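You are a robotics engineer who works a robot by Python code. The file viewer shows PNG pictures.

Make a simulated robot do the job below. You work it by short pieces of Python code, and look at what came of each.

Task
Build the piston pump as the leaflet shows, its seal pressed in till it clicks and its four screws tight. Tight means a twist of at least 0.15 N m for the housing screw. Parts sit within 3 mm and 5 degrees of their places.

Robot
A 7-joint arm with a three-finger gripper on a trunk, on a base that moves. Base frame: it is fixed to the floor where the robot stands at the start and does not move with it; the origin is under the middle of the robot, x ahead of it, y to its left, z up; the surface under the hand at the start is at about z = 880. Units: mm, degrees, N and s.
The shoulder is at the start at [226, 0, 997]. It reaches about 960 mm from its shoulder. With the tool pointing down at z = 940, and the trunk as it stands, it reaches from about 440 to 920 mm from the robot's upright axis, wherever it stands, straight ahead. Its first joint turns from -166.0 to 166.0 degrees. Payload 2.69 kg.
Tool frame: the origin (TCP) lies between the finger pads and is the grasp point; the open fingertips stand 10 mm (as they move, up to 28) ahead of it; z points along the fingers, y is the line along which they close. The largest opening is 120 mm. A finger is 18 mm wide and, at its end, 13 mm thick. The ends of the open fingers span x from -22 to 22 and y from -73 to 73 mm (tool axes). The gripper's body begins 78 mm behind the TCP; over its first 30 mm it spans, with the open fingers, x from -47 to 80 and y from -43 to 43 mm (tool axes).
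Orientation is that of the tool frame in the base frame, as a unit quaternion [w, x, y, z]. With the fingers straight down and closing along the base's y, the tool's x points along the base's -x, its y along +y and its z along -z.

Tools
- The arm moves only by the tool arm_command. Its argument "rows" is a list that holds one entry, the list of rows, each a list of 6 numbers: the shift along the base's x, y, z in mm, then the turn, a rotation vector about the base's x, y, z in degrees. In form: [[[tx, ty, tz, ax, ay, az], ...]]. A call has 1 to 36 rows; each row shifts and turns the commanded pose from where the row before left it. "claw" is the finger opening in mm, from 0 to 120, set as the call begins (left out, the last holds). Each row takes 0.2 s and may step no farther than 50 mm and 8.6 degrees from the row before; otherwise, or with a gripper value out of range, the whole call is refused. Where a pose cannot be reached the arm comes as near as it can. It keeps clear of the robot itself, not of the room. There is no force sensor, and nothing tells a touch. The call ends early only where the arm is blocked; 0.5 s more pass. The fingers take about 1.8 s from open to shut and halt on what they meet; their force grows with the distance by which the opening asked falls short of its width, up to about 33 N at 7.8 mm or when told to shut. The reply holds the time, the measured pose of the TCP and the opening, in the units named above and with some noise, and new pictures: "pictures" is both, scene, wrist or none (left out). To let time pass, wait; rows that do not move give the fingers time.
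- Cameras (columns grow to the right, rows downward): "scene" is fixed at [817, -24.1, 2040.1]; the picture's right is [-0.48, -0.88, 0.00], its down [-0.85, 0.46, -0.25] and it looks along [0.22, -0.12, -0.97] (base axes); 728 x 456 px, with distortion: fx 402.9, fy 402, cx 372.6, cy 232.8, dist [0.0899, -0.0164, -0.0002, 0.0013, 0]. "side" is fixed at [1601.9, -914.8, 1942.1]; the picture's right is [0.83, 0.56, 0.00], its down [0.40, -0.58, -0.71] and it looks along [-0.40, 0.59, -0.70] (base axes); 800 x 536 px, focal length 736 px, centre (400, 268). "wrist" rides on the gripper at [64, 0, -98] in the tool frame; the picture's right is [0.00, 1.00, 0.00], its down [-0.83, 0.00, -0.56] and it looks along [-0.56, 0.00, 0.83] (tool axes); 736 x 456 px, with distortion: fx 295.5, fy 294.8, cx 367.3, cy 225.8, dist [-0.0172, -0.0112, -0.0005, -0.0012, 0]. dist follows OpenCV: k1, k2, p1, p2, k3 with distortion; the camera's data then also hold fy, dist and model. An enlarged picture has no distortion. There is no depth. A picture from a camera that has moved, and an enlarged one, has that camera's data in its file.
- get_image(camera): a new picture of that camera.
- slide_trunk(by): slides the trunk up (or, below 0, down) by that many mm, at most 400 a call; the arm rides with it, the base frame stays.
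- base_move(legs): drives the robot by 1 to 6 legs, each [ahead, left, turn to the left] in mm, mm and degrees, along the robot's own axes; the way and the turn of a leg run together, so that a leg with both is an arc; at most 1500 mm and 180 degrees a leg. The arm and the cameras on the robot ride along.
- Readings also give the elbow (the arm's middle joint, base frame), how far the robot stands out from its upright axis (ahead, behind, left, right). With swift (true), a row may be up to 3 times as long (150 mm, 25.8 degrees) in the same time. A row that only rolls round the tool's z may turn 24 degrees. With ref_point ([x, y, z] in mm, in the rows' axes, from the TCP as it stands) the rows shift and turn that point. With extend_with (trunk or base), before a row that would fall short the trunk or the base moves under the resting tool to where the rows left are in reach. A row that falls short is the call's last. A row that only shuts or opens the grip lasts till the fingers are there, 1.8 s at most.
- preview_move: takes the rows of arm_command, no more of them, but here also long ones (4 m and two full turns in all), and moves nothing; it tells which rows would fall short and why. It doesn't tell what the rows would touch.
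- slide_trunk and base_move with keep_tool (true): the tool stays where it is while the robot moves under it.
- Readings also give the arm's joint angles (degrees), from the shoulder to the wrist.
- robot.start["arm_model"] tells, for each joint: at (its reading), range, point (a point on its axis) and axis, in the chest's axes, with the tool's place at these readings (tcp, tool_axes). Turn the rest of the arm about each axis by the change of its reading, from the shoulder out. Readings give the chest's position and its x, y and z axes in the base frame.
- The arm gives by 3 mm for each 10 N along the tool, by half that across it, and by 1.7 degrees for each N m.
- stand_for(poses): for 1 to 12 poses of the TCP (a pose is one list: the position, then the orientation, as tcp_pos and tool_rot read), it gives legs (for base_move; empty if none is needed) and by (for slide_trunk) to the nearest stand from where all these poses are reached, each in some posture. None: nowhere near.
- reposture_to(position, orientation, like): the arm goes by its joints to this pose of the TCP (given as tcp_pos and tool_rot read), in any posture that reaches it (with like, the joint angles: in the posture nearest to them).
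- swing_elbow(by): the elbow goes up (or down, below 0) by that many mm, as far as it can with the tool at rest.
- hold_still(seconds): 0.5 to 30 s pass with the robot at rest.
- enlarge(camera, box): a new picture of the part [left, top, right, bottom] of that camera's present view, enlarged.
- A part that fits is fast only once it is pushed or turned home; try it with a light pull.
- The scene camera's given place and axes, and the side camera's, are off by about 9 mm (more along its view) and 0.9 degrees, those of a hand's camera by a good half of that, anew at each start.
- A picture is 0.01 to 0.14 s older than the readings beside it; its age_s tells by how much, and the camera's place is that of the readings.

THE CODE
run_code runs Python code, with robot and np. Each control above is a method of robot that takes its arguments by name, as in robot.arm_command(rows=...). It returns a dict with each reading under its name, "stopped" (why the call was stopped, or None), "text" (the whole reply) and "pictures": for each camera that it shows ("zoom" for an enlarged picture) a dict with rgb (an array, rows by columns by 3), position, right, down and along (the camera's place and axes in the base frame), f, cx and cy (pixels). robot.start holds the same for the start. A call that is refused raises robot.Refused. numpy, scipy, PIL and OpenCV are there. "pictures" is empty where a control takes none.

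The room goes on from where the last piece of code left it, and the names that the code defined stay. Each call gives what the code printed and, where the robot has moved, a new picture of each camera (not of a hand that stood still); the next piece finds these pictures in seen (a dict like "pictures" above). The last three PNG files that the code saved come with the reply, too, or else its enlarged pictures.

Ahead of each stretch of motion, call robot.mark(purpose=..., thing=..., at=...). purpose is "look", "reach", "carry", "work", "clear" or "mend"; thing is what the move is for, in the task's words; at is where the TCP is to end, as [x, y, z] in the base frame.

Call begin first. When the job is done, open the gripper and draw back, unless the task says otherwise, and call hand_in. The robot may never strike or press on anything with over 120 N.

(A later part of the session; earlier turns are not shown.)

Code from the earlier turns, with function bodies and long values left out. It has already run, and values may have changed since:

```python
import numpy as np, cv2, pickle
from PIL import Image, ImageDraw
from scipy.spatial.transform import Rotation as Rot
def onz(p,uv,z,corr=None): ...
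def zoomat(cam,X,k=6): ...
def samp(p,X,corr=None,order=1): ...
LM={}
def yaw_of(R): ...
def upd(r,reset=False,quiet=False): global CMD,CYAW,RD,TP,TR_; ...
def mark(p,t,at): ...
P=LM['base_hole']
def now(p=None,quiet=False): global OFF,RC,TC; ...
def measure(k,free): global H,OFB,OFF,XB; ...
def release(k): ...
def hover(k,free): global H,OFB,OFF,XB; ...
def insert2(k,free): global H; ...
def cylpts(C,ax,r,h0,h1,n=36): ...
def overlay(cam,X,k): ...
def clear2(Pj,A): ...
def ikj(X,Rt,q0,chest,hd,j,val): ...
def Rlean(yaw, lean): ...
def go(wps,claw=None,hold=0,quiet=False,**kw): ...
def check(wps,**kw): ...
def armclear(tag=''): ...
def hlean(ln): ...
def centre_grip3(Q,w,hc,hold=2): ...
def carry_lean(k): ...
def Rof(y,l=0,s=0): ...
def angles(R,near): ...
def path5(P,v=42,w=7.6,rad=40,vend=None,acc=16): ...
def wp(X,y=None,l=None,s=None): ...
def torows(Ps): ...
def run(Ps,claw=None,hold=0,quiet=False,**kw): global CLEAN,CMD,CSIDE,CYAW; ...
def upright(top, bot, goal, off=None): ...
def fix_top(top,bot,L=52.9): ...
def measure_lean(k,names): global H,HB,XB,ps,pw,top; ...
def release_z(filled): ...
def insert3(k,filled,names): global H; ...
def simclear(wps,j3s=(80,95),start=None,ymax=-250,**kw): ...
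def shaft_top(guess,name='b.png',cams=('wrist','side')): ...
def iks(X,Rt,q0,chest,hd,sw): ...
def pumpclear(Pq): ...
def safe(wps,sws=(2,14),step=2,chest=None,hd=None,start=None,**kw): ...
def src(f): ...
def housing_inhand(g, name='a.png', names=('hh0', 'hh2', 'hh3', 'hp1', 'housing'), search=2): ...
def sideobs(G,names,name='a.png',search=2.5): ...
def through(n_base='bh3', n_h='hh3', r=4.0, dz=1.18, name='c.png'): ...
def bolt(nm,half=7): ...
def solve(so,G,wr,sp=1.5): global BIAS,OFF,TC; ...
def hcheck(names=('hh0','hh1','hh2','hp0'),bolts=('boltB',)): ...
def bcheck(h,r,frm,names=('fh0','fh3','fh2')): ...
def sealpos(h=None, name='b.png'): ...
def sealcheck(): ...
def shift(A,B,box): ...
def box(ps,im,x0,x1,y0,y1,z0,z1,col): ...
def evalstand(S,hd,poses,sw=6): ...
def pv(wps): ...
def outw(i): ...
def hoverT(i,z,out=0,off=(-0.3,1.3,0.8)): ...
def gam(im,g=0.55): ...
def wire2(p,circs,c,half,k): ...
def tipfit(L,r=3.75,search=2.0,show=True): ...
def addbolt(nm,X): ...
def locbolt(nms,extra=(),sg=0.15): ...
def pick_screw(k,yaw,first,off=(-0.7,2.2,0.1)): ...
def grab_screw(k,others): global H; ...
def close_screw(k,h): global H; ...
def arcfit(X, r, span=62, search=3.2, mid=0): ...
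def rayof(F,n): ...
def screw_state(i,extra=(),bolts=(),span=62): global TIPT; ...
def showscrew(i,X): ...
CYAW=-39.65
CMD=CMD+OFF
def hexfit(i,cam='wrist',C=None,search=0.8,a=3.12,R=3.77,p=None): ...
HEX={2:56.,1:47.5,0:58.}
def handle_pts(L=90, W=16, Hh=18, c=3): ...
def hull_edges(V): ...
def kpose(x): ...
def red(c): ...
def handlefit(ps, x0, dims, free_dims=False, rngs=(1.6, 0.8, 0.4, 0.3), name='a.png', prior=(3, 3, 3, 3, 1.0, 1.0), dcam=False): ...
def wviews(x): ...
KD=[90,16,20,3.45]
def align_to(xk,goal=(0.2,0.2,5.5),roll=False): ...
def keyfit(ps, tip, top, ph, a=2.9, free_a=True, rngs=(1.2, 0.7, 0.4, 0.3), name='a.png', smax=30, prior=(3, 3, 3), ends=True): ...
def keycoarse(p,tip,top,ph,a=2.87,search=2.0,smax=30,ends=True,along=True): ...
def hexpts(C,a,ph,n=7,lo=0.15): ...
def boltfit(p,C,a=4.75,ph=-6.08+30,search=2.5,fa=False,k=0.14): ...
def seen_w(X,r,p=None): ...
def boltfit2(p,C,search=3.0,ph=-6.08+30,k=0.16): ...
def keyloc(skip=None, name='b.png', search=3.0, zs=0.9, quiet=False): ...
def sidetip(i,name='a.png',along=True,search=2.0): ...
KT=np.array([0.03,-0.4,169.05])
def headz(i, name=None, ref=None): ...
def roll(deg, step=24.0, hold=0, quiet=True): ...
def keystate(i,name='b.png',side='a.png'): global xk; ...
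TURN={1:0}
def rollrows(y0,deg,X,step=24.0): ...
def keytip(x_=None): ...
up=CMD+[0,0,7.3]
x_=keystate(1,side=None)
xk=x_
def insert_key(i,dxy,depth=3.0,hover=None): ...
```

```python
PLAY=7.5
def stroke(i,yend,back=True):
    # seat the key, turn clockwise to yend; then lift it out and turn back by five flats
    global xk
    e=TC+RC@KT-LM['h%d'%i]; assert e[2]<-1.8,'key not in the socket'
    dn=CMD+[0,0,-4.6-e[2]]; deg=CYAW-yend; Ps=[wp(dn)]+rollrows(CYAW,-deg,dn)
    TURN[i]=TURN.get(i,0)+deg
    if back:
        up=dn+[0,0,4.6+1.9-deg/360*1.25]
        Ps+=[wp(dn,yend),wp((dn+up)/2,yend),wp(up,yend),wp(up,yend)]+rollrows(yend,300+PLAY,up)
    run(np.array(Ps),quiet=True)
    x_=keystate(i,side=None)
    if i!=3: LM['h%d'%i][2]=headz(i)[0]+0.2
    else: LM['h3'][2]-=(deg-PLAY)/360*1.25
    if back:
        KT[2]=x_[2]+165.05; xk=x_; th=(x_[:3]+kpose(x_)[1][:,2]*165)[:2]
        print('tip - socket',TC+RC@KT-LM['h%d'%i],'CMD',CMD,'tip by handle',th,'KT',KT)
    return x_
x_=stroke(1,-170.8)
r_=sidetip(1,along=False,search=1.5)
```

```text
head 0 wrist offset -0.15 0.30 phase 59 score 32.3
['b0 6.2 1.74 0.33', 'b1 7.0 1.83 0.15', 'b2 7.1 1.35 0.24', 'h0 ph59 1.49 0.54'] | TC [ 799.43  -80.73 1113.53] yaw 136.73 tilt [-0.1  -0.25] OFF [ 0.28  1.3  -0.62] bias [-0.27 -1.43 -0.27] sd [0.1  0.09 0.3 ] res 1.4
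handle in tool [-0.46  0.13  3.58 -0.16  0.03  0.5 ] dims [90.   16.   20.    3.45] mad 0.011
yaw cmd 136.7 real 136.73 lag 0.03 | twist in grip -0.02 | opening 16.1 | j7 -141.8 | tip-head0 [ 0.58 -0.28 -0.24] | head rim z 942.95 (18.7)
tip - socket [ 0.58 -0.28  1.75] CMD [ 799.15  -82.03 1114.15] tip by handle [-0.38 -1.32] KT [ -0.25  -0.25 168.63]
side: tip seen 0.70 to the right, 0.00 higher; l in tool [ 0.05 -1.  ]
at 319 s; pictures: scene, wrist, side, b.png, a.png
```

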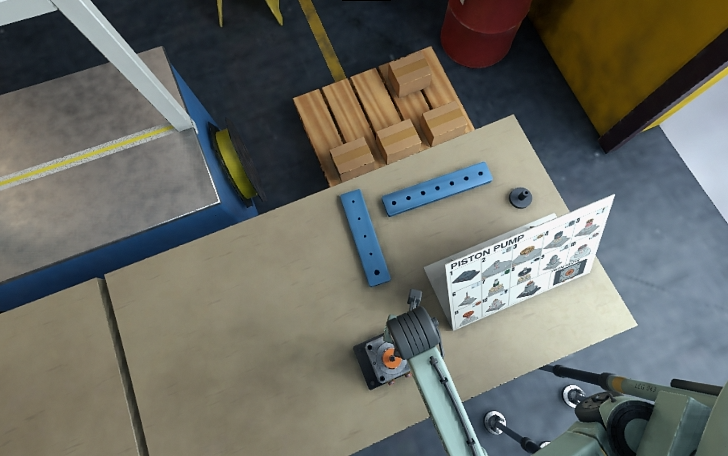

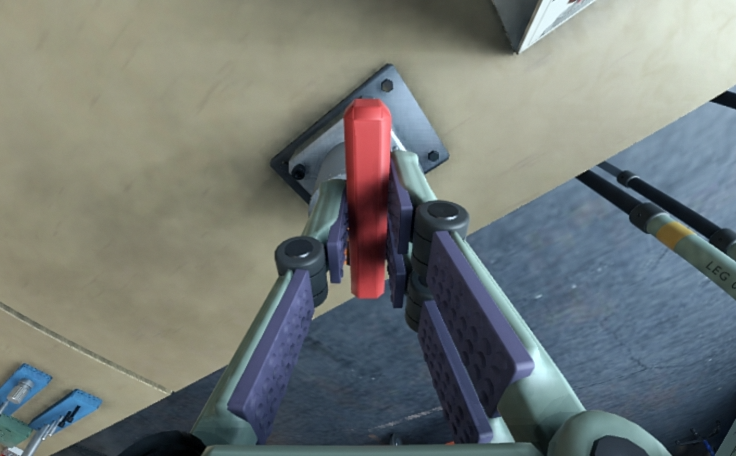

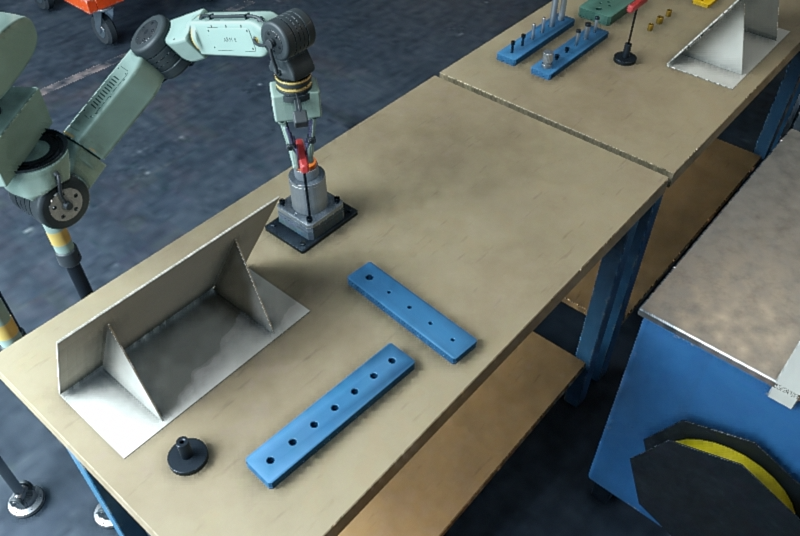

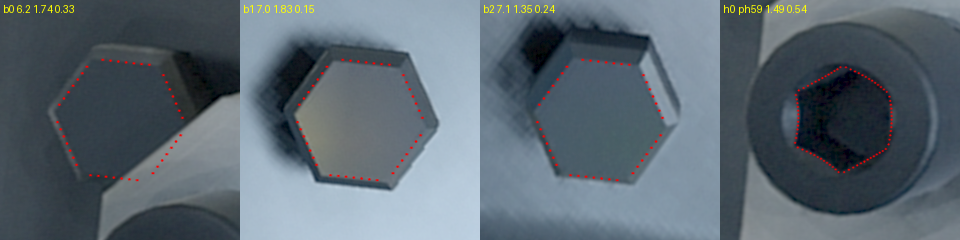

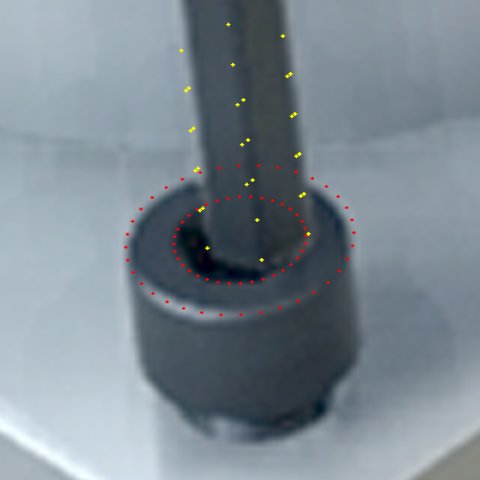

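```python
def aim(i,x_):
    global KT
    th=(x_[:3]+kpose(x_)[1][:,2]*165); KT=np.array([th[0],th[1]+0.33,x_[2]+165.2])
    if i!=3:
        dl,dz,l,e_=sidetip(i,along=False,search=0.9)
        if abs(dl)<0.85: KT[:2]+=0.7*dl*(RC.T@l)[:2]
    e=TC+RC@KT-LM['h%d'%i]; print('aim: KT',KT,'tip - socket',e); return e
e=aim(1,x_); e=insert_key(1,-e[:2])
if e[2]<-1.8:
    x_=stroke(1,-170.8); e=aim(1,x_)
else: sidetip(1,along=False)
```

```text
side: tip seen 0.00 to the right, 0.00 higher; l in tool [ 0.05 -1.  ]
aim: KT [ -0.38  -0.99 168.78] tip - socket [0.99 0.35 1.59]
head 0 wrist offset 0.10 0.55 phase 2 score 34.1
['b0 5.6 1.98 0.45', 'b1 7.0 2.01 -0.45', 'b2 7.1 1.20 -0.27', 'h0 ph2 1.83 0.46'] | TC [ 799.11  -82.09 1108.74] yaw 136.79 tilt [-0.39 -0.01] OFF [ 0.95  0.29 -0.82] bias [-0.69 -0.79 -1.66] sd [0.09 0.09 0.27] res 1.2
tip - socket [-0.19 -0.3  -3.2 ] CMD [ 798.16  -82.37 1109.55]
head 0 wrist offset -0.10 0.10 phase 1 score 31.9
['b0 6.0 1.17 -1.38', 'b1 6.9 1.26 -1.14', 'b2 7.1 0.99 -1.11', 'h0 ph1 1.04 -1.11'] | TC [ 799.39  -81.55 1113.09] yaw 136.66 tilt [-0.24 -0.31] OFF [ 1.23  0.82 -0.49] bias [ 0.39 -0.15  0.49] sd [0.1  0.09 0.35] res 1.7
handle in tool [-0.59  0.19  3.63 -0.17  0.41  0.75] dims [90.   16.   20.    3.45] mad 0.013
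yaw cmd 136.7 real 136.66 lag -0.04 | twist in grip -0.03 | opening 16.1 | j7 -141.7 | tip-head0 [ 0.53 -0.64 -0.8 ] | head rim z 941.90 (17.3)
tip - socket [ 0.53 -0.64  2.31] CMD [ 798.16  -82.37 1113.58] tip by handle [ 0.58 -1.97] KT [ -0.38  -0.99 168.68]
side: tip seen -0.35 to the right, 0.00 higher; l in tool [ 0.05 -1.  ]
aim: KT [  0.57  -1.39 168.83] tip - socket [ 1.5  -1.    2.16]
at 327 s; pictures: scene, wrist, side, b.png, a.png
```

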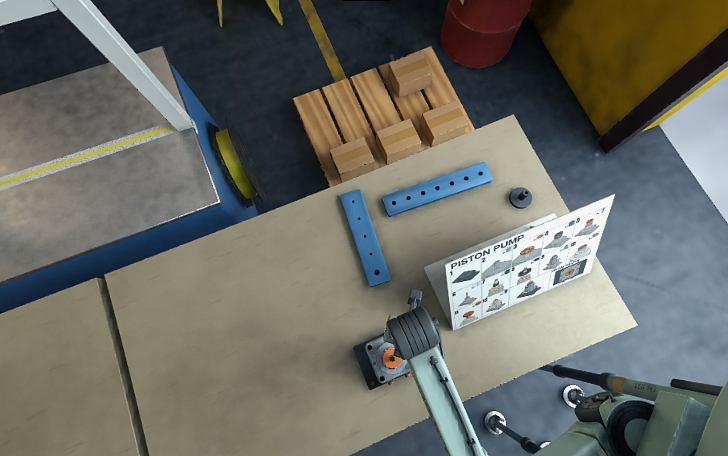

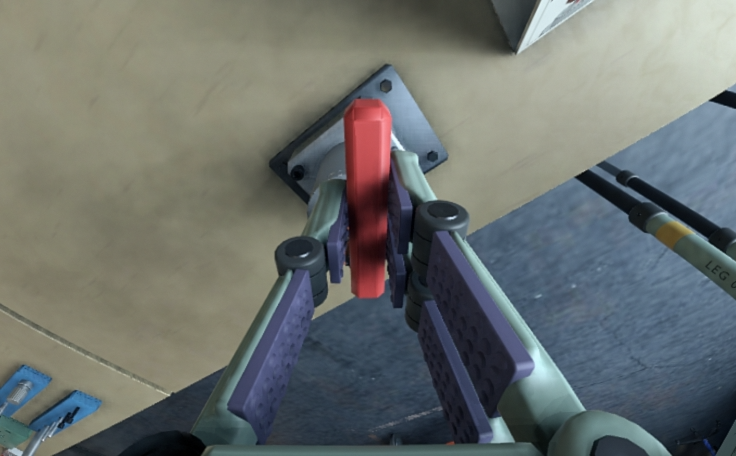

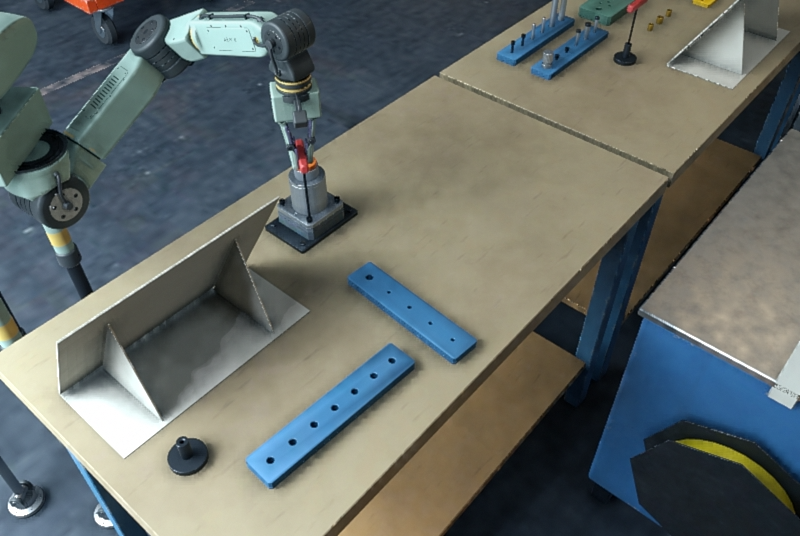

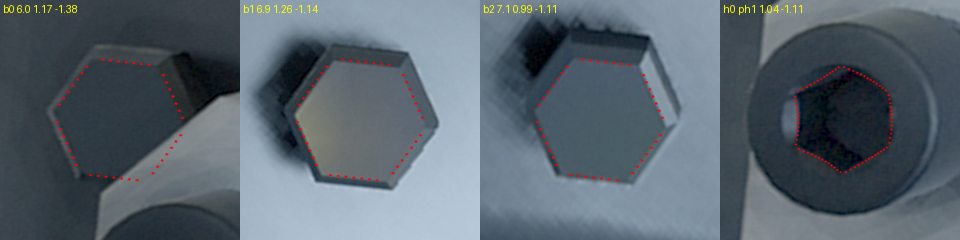

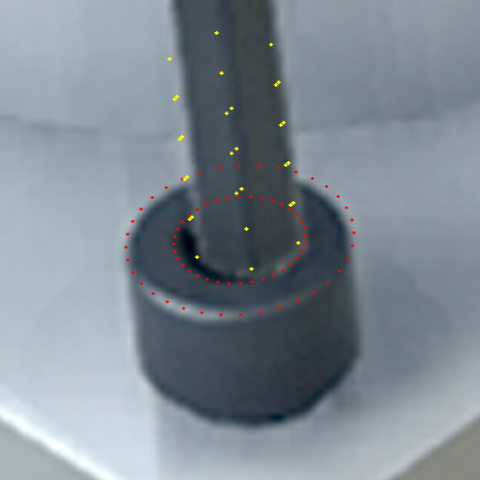

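```python
NEU=np.array([0.4,-0.3])
def stroke(i,yend,back=True,ret=300):
    # seat the key with the hand on the screw's axis, turn clockwise to yend; then lift it out and turn back
    global xk
    e=TC+RC@KT-LM['h%d'%i]; assert e[2]<-1.8,'key not in the socket'
    dn=np.r_[LM['h%d'%i][:2]+NEU,CMD[2]-4.6-e[2]]; deg=CYAW-yend; Ps=[wp(dn)]+rollrows(CYAW,-deg,dn)
    TURN[i]=TURN.get(i,0)+deg; EFF[i]=EFF.get(i,0)+deg-PLAY
    if back:
        up=dn+[0,0,4.6+1.9-deg/360*1.25]
        Ps+=[wp((dn*0.8+up*0.2),yend),wp(up,yend),wp(up,yend)]+rollrows(yend,ret+PLAY,up)
    run(np.array(Ps),quiet=True)
    x_=keystate(i,side=None); xk=x_.copy()
    if i!=3: LM['h%d'%i][2]=headz(i)[0]+0.2
    else: LM['h3'][2]-=(deg-PLAY)/360*1.25
    print('screw',i,'turned %.1f'%EFF[i]); return x_
EFF={1:278-7.5+600}
e=insert_key(1,-e[:2])
if e[2]<-1.8:
    x_=stroke(1,-170.8); e=aim(1,x_)
else: sidetip(1,along=False)
```

```text
head 0 wrist offset -0.15 0.40 phase 1 score 33.4
['b0 6.1 0.72 0.66', 'b1 7.0 0.87 0.39', 'b2 7.1 0.42 0.51', 'h0 ph1 0.52 0.92'] | TC [ 797.4   -80.39 1108.06] yaw 136.72 tilt [-0.23 -0.34] OFF [ 0.75  0.98 -0.36] bias [ 0.7  -1.69 -0.34] sd [0.09 0.09 0.27] res 1.7
tip - socket [-0.45  0.06 -2.87] CMD [ 796.65  -81.37 1108.42]
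head 0 wrist offset -0.25 0.10 phase 59 score 33.7
['b0 6.0 0.60 -0.90', 'b1 6.9 0.54 -0.78', 'b2 7.2 0.39 -0.63', 'h0 ph59 0.26 -0.67'] | TC [ 798.9   -80.14 1111.76] yaw 136.77 tilt [-0.17 -0.04] OFF [-0.04  0.99 -0.37] bias [ 1.   -0.54  0.36] sd [0.1  0.1  0.32] res 1.3
handle in tool [-0.48  0.05  3.69 -0.19  0.03  0.41] dims [90.   16.   20.    3.45] mad 0.011
yaw cmd 136.7 real 136.77 lag 0.07 | twist in grip -0.05 | opening 16.1 | j7 -141.9 | tip-head0 [ 1.22  1.2  -2.17] | head rim z 940.85 (16.8)
screw 1 turned 1170.5
side: tip seen -0.30 to the right, 0.00 higher; l in tool [ 0.05 -1.  ]
aim: KT [ -0.41  -0.61 168.89] tip - socket [-0.04  1.3   1.82]
at 335 s; pictures: scene, wrist, side, b.png, a.png
```

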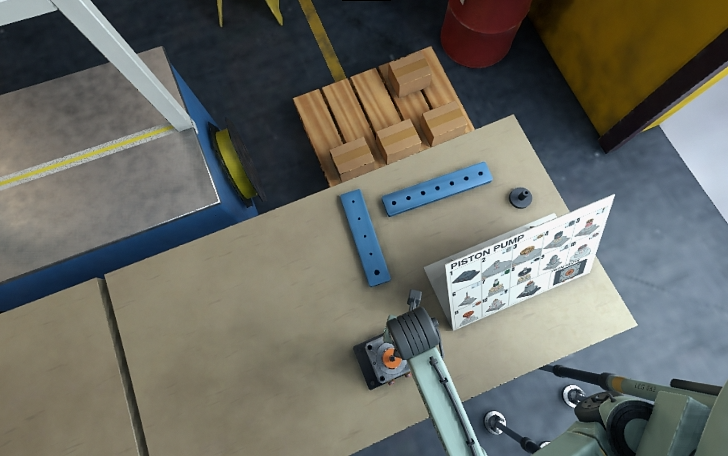

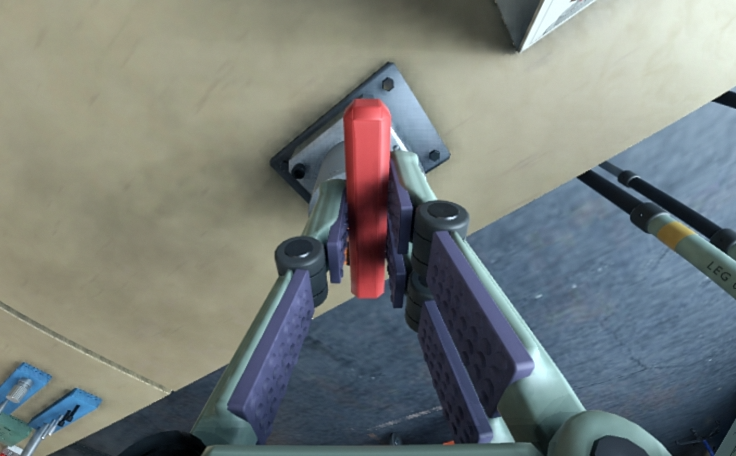

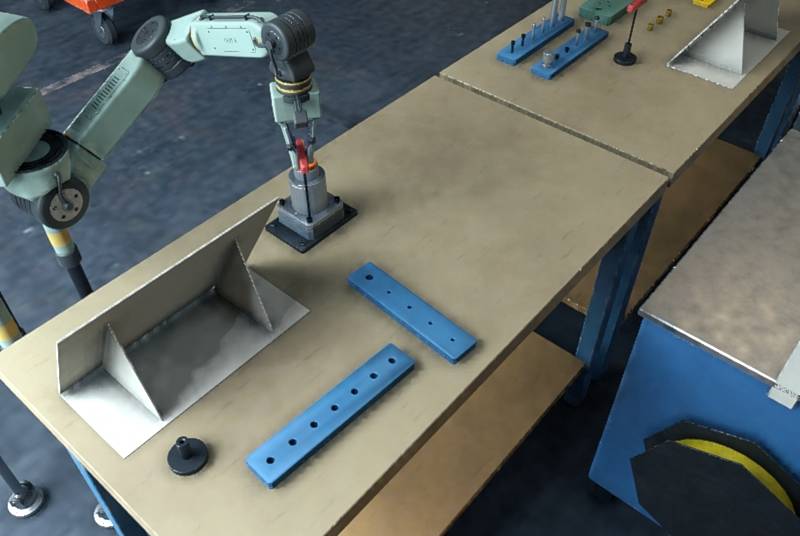

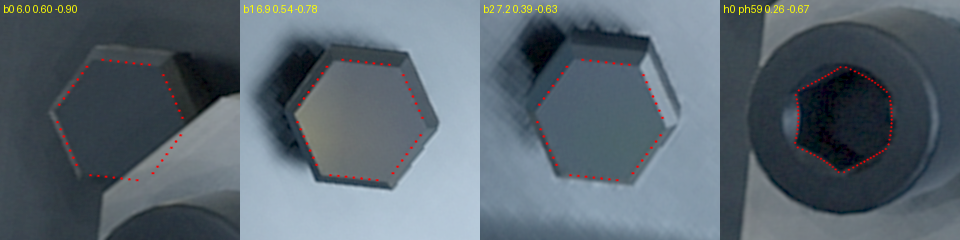

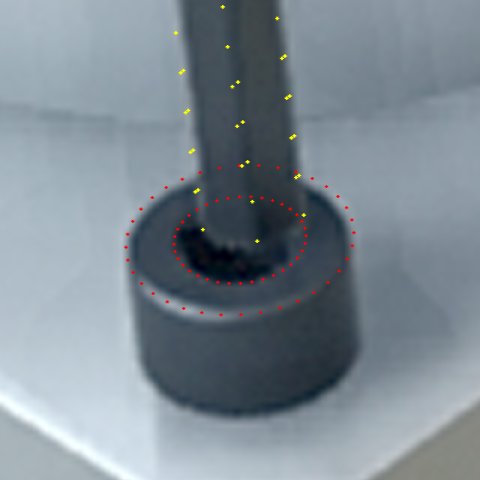

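```python
def feel(i,name=None):
    # twist of the handle in the fingers, and how far the wrist lags
    global xk
    now(quiet=True); best=None
    w=RD['grip_width']; guess=[0,2,4,7,10,14] if w>16.8 else [0]
    import io,contextlib
    p=zoomat('wrist',TC+RC@np.array([36,0,5]),3); m=red(p['rgb'].astype(float)); ys,xs=np.where(m[100:300])
    X=RC.T@(onz(p,(xs.mean()+.5,ys.mean()+100.5),(TC+RC@np.array([0,0,6]))[2])-TC); y0=np.degrees(np.arctan2(X[1],X[0]))
    with contextlib.redirect_stdout(io.StringIO()):
        x_=handlefit(wviews(np.r_[xk[:3],y0,0,0])[:2],np.r_[xk[:3],y0,xk[4:6]],KD,name=name,rngs=(1.6,0.8,0.4,0.3))
    lag=(yaw_of(TR_)-CYAW+180)%360-180
    print('turned %.1f yaw %.1f | wrist lag %.2f | twist %.2f | opening %.1f | handle'%(EFF[i],CYAW,lag,x_[3]+0.16,w),x_[:6].round(2),'| rim %.2f'%headz(i)[0] if i!=3 else '')
    return x_[3]+0.16,lag,w
def nudge(i,deg):
    roll(-deg); EFF[i]+=deg; return feel(i)
e=insert_key(1,-e[:2]*0.9)
if e[2]<-1.8:
    x_=stroke(1,CYAW-PLAY-115,back=False); t_=feel(1)
    while abs(t_[0])<0.5 and t_[1]<0.75 and EFF[1]<1455:
        t_=nudge(1,16)
    t_=feel(1,'a.png')
else: sidetip(1,along=False)
```

```text
head 0 wrist offset -0.15 0.50 phase 1 score 29.6
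['b0 5.9 0.03 -0.81', 'b1 7.0 0.21 -1.44', 'b2 7.2 -0.48 -1.35', 'h0 ph1 -0.23 -0.70'] | TC [ 799.39  -81.71 1106.63] yaw 136.70 tilt [-0.33  0.09] OFF [ 0.41  0.6  -0.68] bias [ 1.29  0.19 -1.07] sd [0.1  0.08 0.25] res 2.1
tip - socket [-0.02  0.11 -3.31] CMD [ 798.98  -82.3  1107.31]
['b1 7.1 0.57 -0.72'] | TC [ 799.65  -80.79 1106.23] yaw 14.47 tilt [-0.16  0.27] OFF [0.7  0.34 0.22] bias [ 0.95 -0.59  0.23] sd [0.21 0.11 0.9 ] res 0.0
handle in tool [-0.66  0.04  3.76 -0.25  0.57  0.34] dims [90.   16.   20.    3.45] mad 0.011
yaw cmd 14.2 real 14.47 lag 0.27 | twist in grip -0.11 | opening 16.1 | j7 -23.4 | tip-head0 [ 1.17  0.35 -7.76] | head rim z 940.45 (17.1)
screw 1 turned 1285.5
turned 1285.5 yaw 14.2 | wrist lag 0.28 | twist 23.54 | opening 16.1 | handle [-1.77  0.46  5.36 23.38  0.58  0.73] | rim 940.45
turned 1285.5 yaw 14.2 | wrist lag 0.28 | twist 23.61 | opening 16.1 | handle [-1.44  0.26  3.93 23.45  0.55  0.31] | rim 940.45
at 338 s; pictures: scene, wrist, side, b.png, a.png
```

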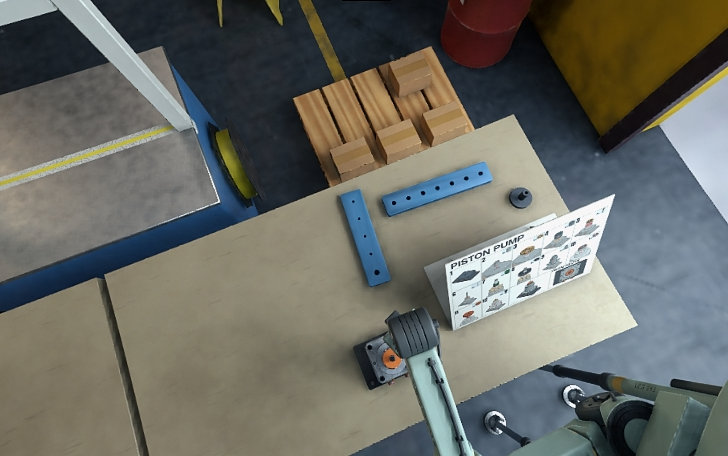

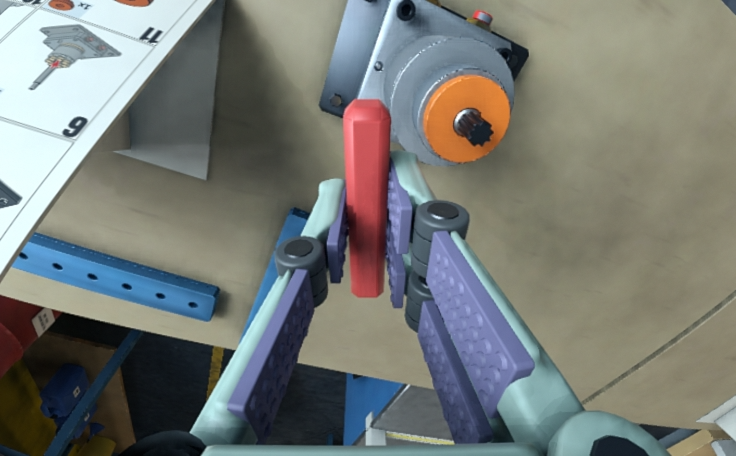

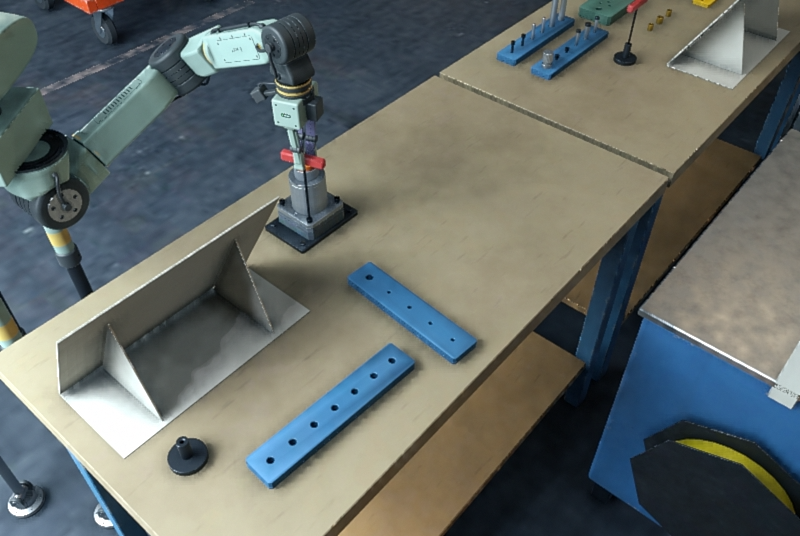

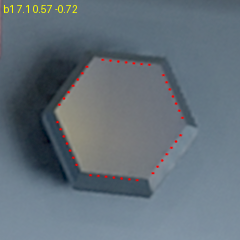

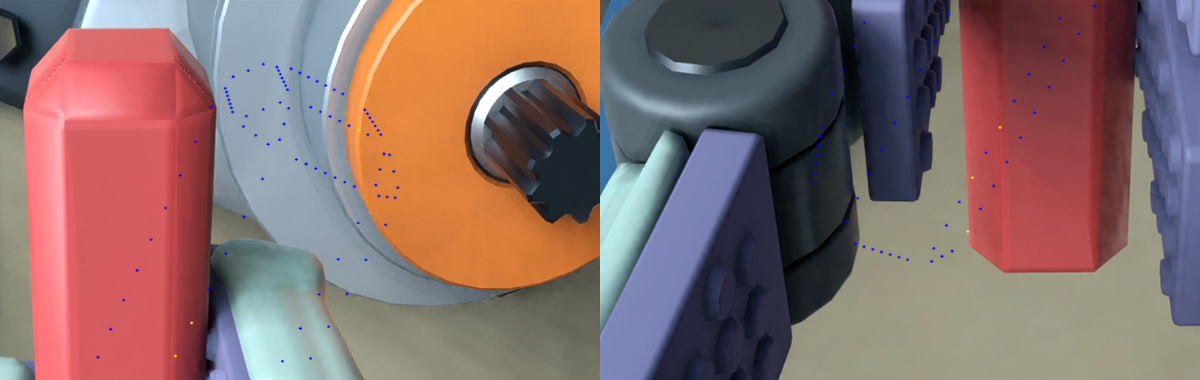

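```python
def red(c): return (c[...,0]>1.35*c[...,1])&(c[...,0]>1.25*c[...,2])&(c[...,1]<1.22*c[...,2]+6)
t_=feel(1)
while abs(t_[0])<0.5 and t_[1]<0.75 and EFF[1]<1455:
    t_=nudge(1,16)
t_=feel(1,'a.png'); headz(1,'c.png')
```

```text
turned 1285.5 yaw 14.2 | wrist lag 0.28 | twist -0.10 | opening 16.1 | handle [-0.66  0.04  3.74 -0.26  0.56  0.31] | rim 940.45
turned 1301.5 yaw -1.8 | wrist lag 0.20 | twist -0.09 | opening 16.1 | handle [-0.65  0.01  3.74 -0.25  0.54  0.25] | rim 940.40
turned 1317.5 yaw -17.8 | wrist lag 0.19 | twist -0.09 | opening 16.1 | handle [-0.68 -0.03  3.68 -0.25  0.71 -0.  ] | rim 940.35
turned 1333.5 yaw -33.8 | wrist lag 0.34 | twist -0.09 | opening 16.1 | handle [-0.7  -0.02  3.69 -0.25  0.71  0.03] | rim 940.30
turned 1349.5 yaw -49.8 | wrist lag 0.36 | twist -0.08 | opening 16.1 | handle [-0.64  0.02  3.7  -0.24  0.58  0.11] | rim 940.25
turned 1365.5 yaw -65.8 | wrist lag 0.14 | twist -0.06 | opening 16.1 | handle [-0.6   0.16  3.73 -0.22  0.37  0.56] | rim 940.20
turned 1381.5 yaw -81.8 | wrist lag 0.31 | twist -0.06 | opening 16.1 | handle [-0.57  0.17  3.79 -0.22  0.15  0.71] | rim 940.15
turned 1397.5 yaw -97.8 | wrist lag 0.10 | twist -0.08 | opening 16.1 | handle [-0.57  0.19  3.82 -0.24  0.15  0.69] | rim 940.10
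turned 1413.5 yaw -113.8 | wrist lag 0.13 | twist -0.07 | opening 16.1 | handle [-0.55  0.18  3.82 -0.23  0.08  0.7 ] | rim 940.00
turned 1429.5 yaw -129.8 | wrist lag 0.11 | twist -0.53 | opening 16.1 | handle [-0.53 -0.04  4.65 -0.69 -1.09  1.05] | rim 939.95
turned 1429.5 yaw -129.8 | wrist lag 0.11 | twist -0.49 | opening 16.1 | handle [-0.51 -0.02  4.44 -0.65 -0.83  0.95] | rim 939.95
at 344 s; pictures: scene, wrist, side, a.png, c.png
```

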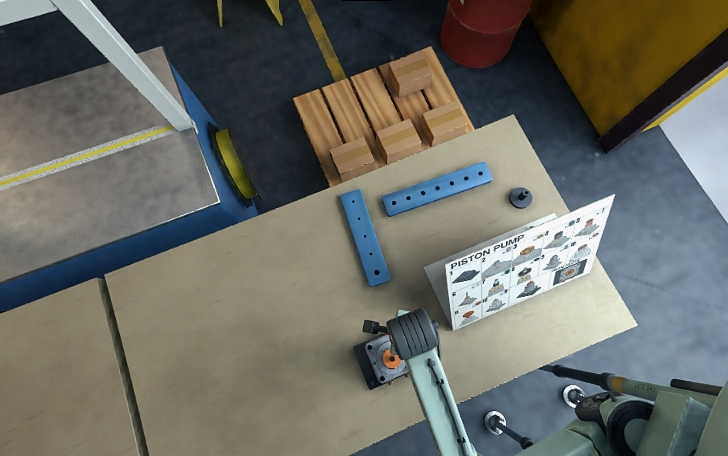

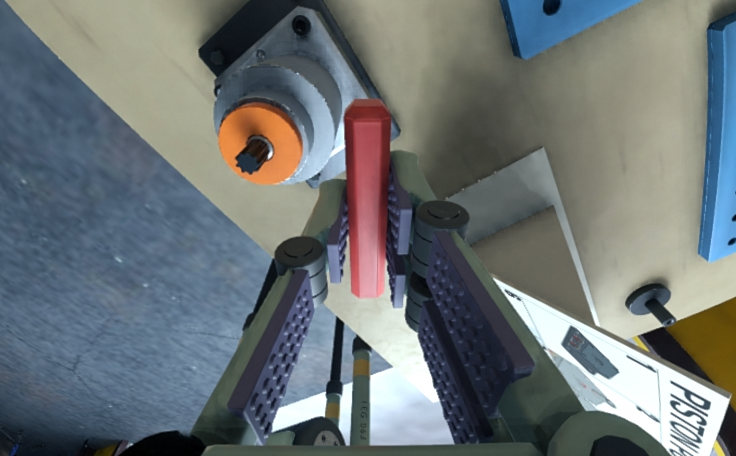

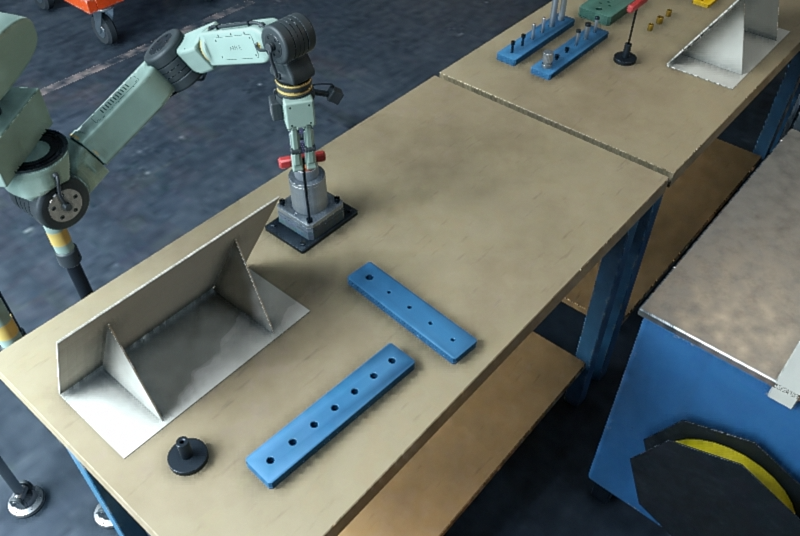

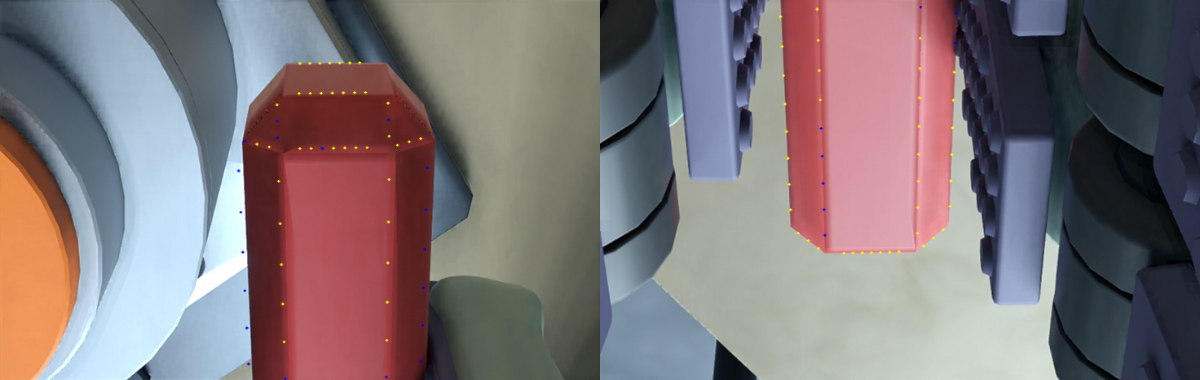

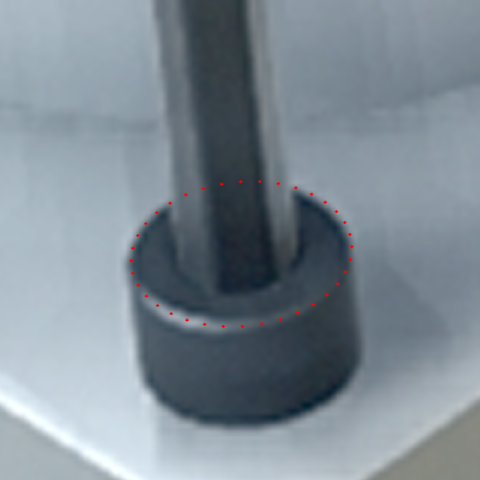

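```python
import io,contextlib
def feel(i,name=None):
    # twist of the handle in the fingers (from the hand camera), and how far the wrist lags
    now(quiet=True); w=RD['grip_width']
    p=zoomat('wrist',TC+RC@np.array([10,0,5]),2); best=[]
    for tw in np.arange(1,-22,-0.2):
      for dy in np.arange(-3,3.01,0.25):
        R=Rot.from_euler('z',tw,degrees=True).as_matrix(); s=np.r_[np.linspace(-41,-25,8),np.linspace(26,41,12)]
        X=np.array([[a,b,3.45] for b in(-8.3,-7.7,7.7,8.3) for a in s])@R.T+[xk[0],dy,xk[2]]
        c=samp(p,TC+X@RC.T).reshape(4,-1,3); q=(c[...,0]-c[...,1])/(c[...,0]+c[...,1]+10)*(c[...,1]<1.3*c[...,2]+8); best.append(((q[1]-q[0]+q[2]-q[3]).sum(),tw,dy))
    _,tw,dy=max(best); x0=np.r_[xk[0],dy,xk[2],tw,xk[4:6]]
    with contextlib.redirect_stdout(io.StringIO()):
        x_=handlefit(wviews(x0)[:2],x0,KD,name=name,rngs=(0.95,0.8,0.4,0.3))
    lag=(yaw_of(TR_)-CYAW+180)%360-180
    print('turned %.1f yaw %.1f | wrist lag %.2f | twist %.2f (coarse %.1f) | opening %.1f | handle'%(EFF[i],CYAW,lag,-(x_[3]+0.16),-tw,w),x_[:6].round(2),'| rim %.2f'%headz(i)[0] if i!=3 else '')
    return -(x_[3]+0.16),lag,w
t_=feel(1,'a.png')
while t_[0]<0.5 and t_[1]<0.75 and CYAW>-160:
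    t_=nudge(1,14)
t_=feel(1,'a.png'); headz(1,'c.png')
```

```text
turned 1429.5 yaw -129.8 | wrist lag 0.11 | twist 0.08 (coarse 0.4) | opening 16.1 | handle [-0.53  0.17  3.78 -0.24  0.11  0.62] | rim 939.95
turned 1443.5 yaw -143.8 | wrist lag 0.16 | twist 0.20 (coarse 0.6) | opening 16.1 | handle [-0.46  0.07  3.74 -0.36  0.02  0.22] | rim 939.90
turned 1457.5 yaw -157.8 | wrist lag 0.53 | twist 0.53 (coarse 0.6) | opening 16.3 | handle [-0.47  0.04  3.75 -0.69 -0.04  0.02] | rim 939.90
turned 1457.5 yaw -157.8 | wrist lag 0.53 | twist 0.54 (coarse 0.6) | opening 16.3 | handle [-0.47  0.05  3.75 -0.7  -0.03  0.17] | rim 939.90
at 345 s; pictures: scene, wrist, side, a.png, c.png
```

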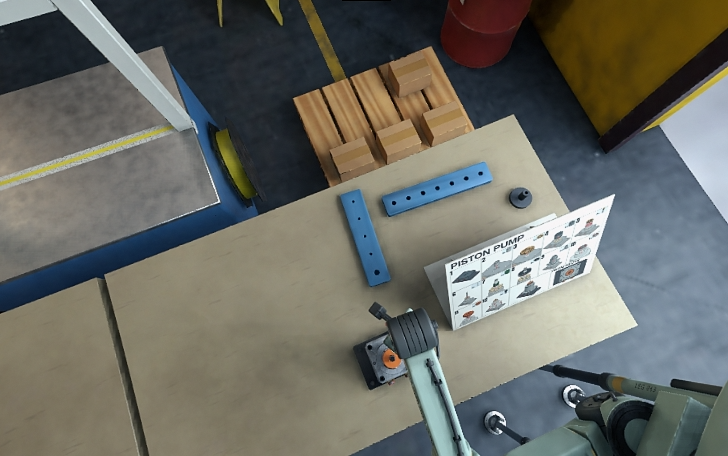

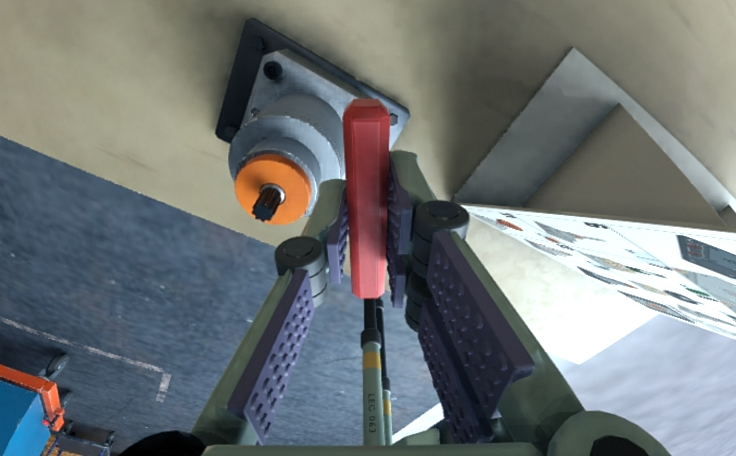

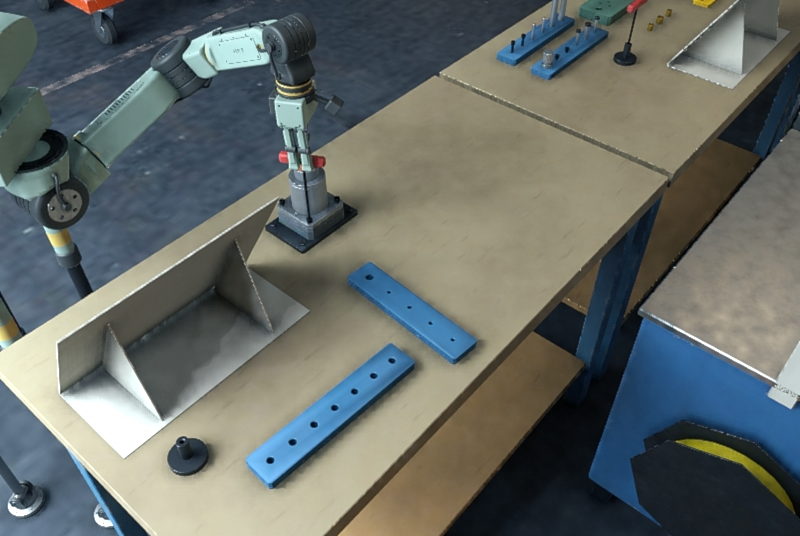

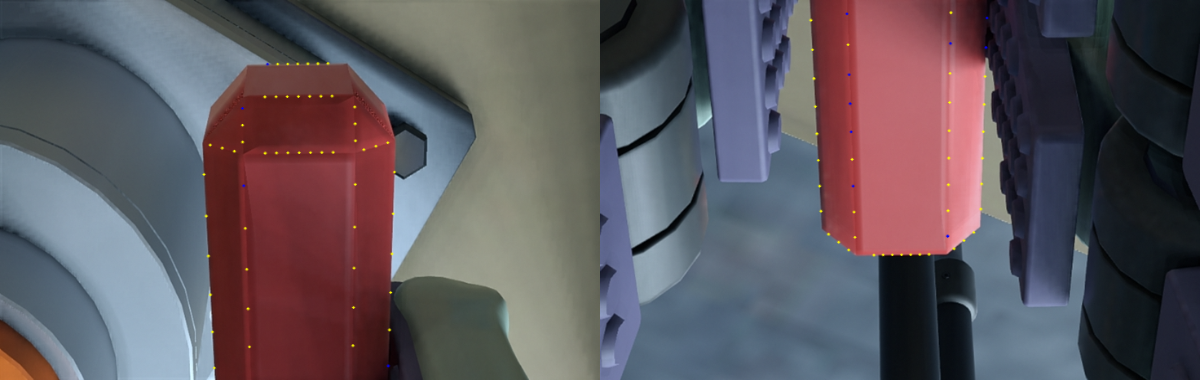

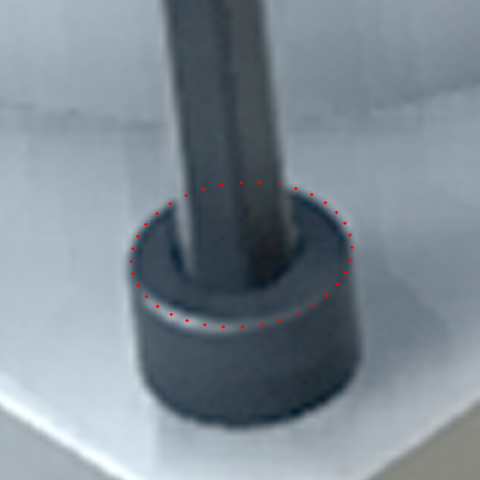

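```python
t_=nudge(1,13); keyloc(skip=1); print('lag by camera',(yaw_of(RC)-CYAW+180)%360-180,RD['joint angles'])
```

```text
turned 1470.5 yaw -170.8 | wrist lag 1.01 | twist 1.18 (coarse 1.4) | opening 16.9 | handle [-0.54  0.03  3.74 -1.34  0.04  0.46] | rim 939.90
head 0 wrist offset -0.30 0.25 phase 0 score 28.7
['b0 6.5 1.44 -0.36', 'h0 ph0 1.14 -0.11'] | TC [ 799.1   -80.59 1105.61] yaw -169.88 tilt [-0.11 -0.3 ] OFF [ 0.16  0.54 -0.4 ] bias [ 0.1  -0.99  0.41] sd [0.18 0.29 0.88] res 0.7
lag by camera 0.9180522826230231 [-54.1, 110.5, 65.1, 84.3, -110.3, -115.4, 160.6]
at 346 s; pictures: scene, wrist, side, b.png
```

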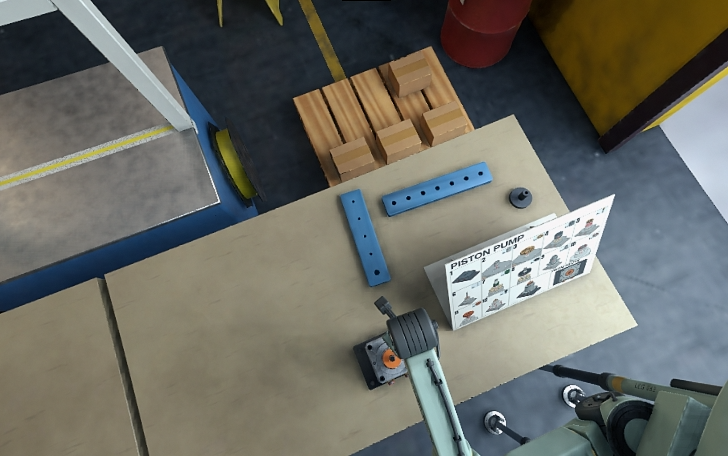

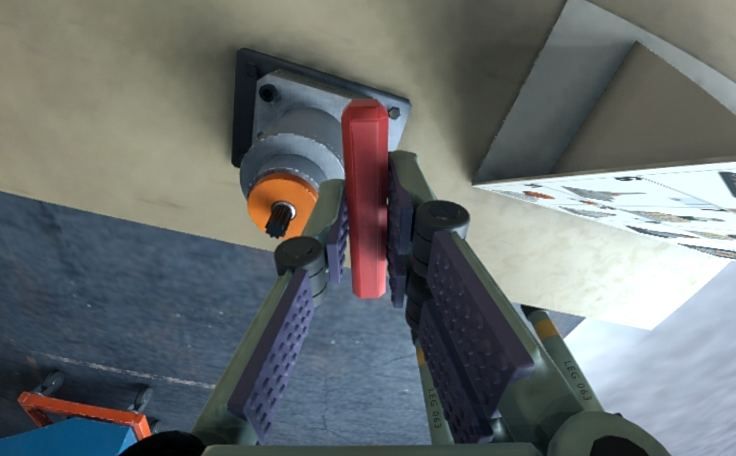

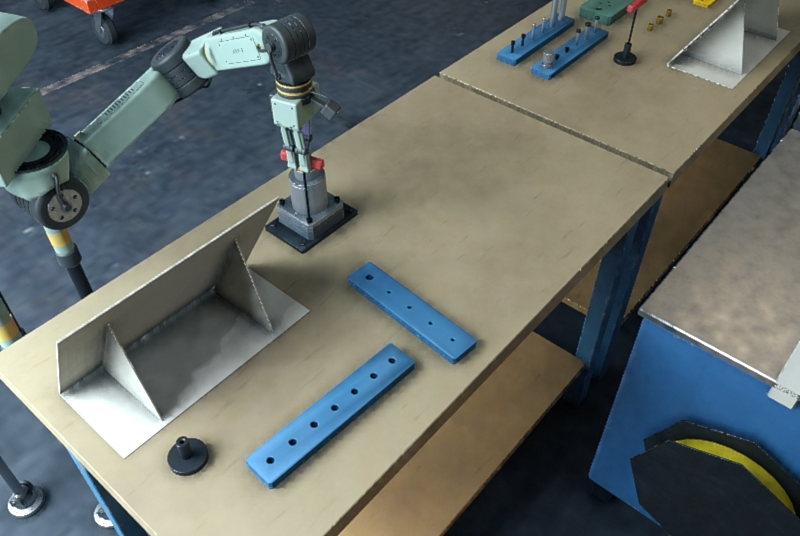

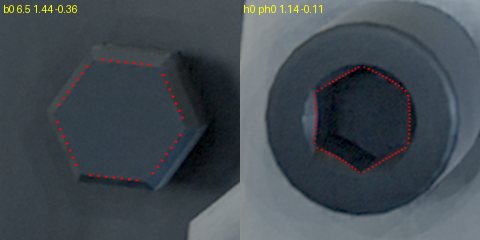

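```python
HEX[1]=(CYAW+2+PLAY)%60; LM['h1'][2]=940.1; LM['h1'][:2]=LM['bh1'][:2]+[0.15,-0.05]
def to_next(i,j,y1,turn=-90):
    global xk
    y0=CYAW+4.0; zt=945.1+2.2+KT[2]+0.4
    Ps=[wp(CMD,y0),wp(CMD+[0,0,3],y0),wp(np.r_[CMD[:2],zt+2],y0),wp(np.r_[CMD[:2],zt+2],y0)]
    n=11; Ps+=rollrows(y0,(y1-y0)-8.3*n,np.r_[CMD[:2],zt+2]); ya=Ps[-1][3]
    goal=LM['h%d'%j][:2]+NEU-(Rof(y1)@np.array([-0.4,-0.55,0]))[:2]; a=CMD[:2]-P[:2]; b=goal-P[:2]
    a0=np.arctan2(a[1],a[0]); a1=a0+(np.arctan2(b[1],b[0])-a0+np.pi)%(2*np.pi)-np.pi
    for k in range(1,n+1):
        s=0.5-0.5*np.cos(np.pi*k/n); r_=np.linalg.norm(a)*(1-s)+np.linalg.norm(b)*s-3*np.sin(np.pi*s); an=a0+(a1-a0)*s
        Ps.append(wp([P[0]+r_*np.cos(an),P[1]+r_*np.sin(an),zt+2*(1-s**4)],ya+8.3*k))
    mark('carry','hex key for the screws',Ps[-1][:3])
    txt=robot.preview_move(rows=[torows(np.array(Ps))])['text']; assert 'every row' in txt,txt
    run(np.array(Ps),quiet=True)
    x_=keystate(j,side=None); xk=x_.copy(); mark('work','housing screw',np.r_[LM['h%d'%j][:2],1105]); return x_
x_=to_next(1,2,116.4); e=aim(2,x_); EFF[2]=0
headz(1,'c.png')
```

```text
head 1 wrist offset -0.15 0.15 phase 22 score 29.2
['b1 7.4 1.62 -1.11', 'b2 7.1 1.50 -1.14', 'h1 ph22 1.41 -0.97'] | TC [ 716.86  -72.66 1116.72] yaw 116.37 tilt [-0.12 -0.17] OFF [-0.23  0.38  0.13] bias [-0.04 -0.16  0.02] sd [0.07 0.08 0.45] res 0.5
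handle in tool [-0.6   0.07  3.75 -0.26  0.06  0.4 ] dims [90.   16.   20.    3.45] mad 0.012
yaw cmd 116.4 real 116.37 lag -0.03 | twist in grip -0.12 | opening 16.0 | j7 -120.4 | tip-head0 [-0.12 -0.38  2.73] | head rim z 944.85 (18.5)
side: tip seen 0.05 to the right, 0.00 higher; l in tool [-0.34 -0.94]
aim: KT [ -0.45  -0.79 168.95] tip - socket [ 0.02 -0.27  2.66]
at 351 s; pictures: scene, wrist, side, b.png, a.png, c.png
```

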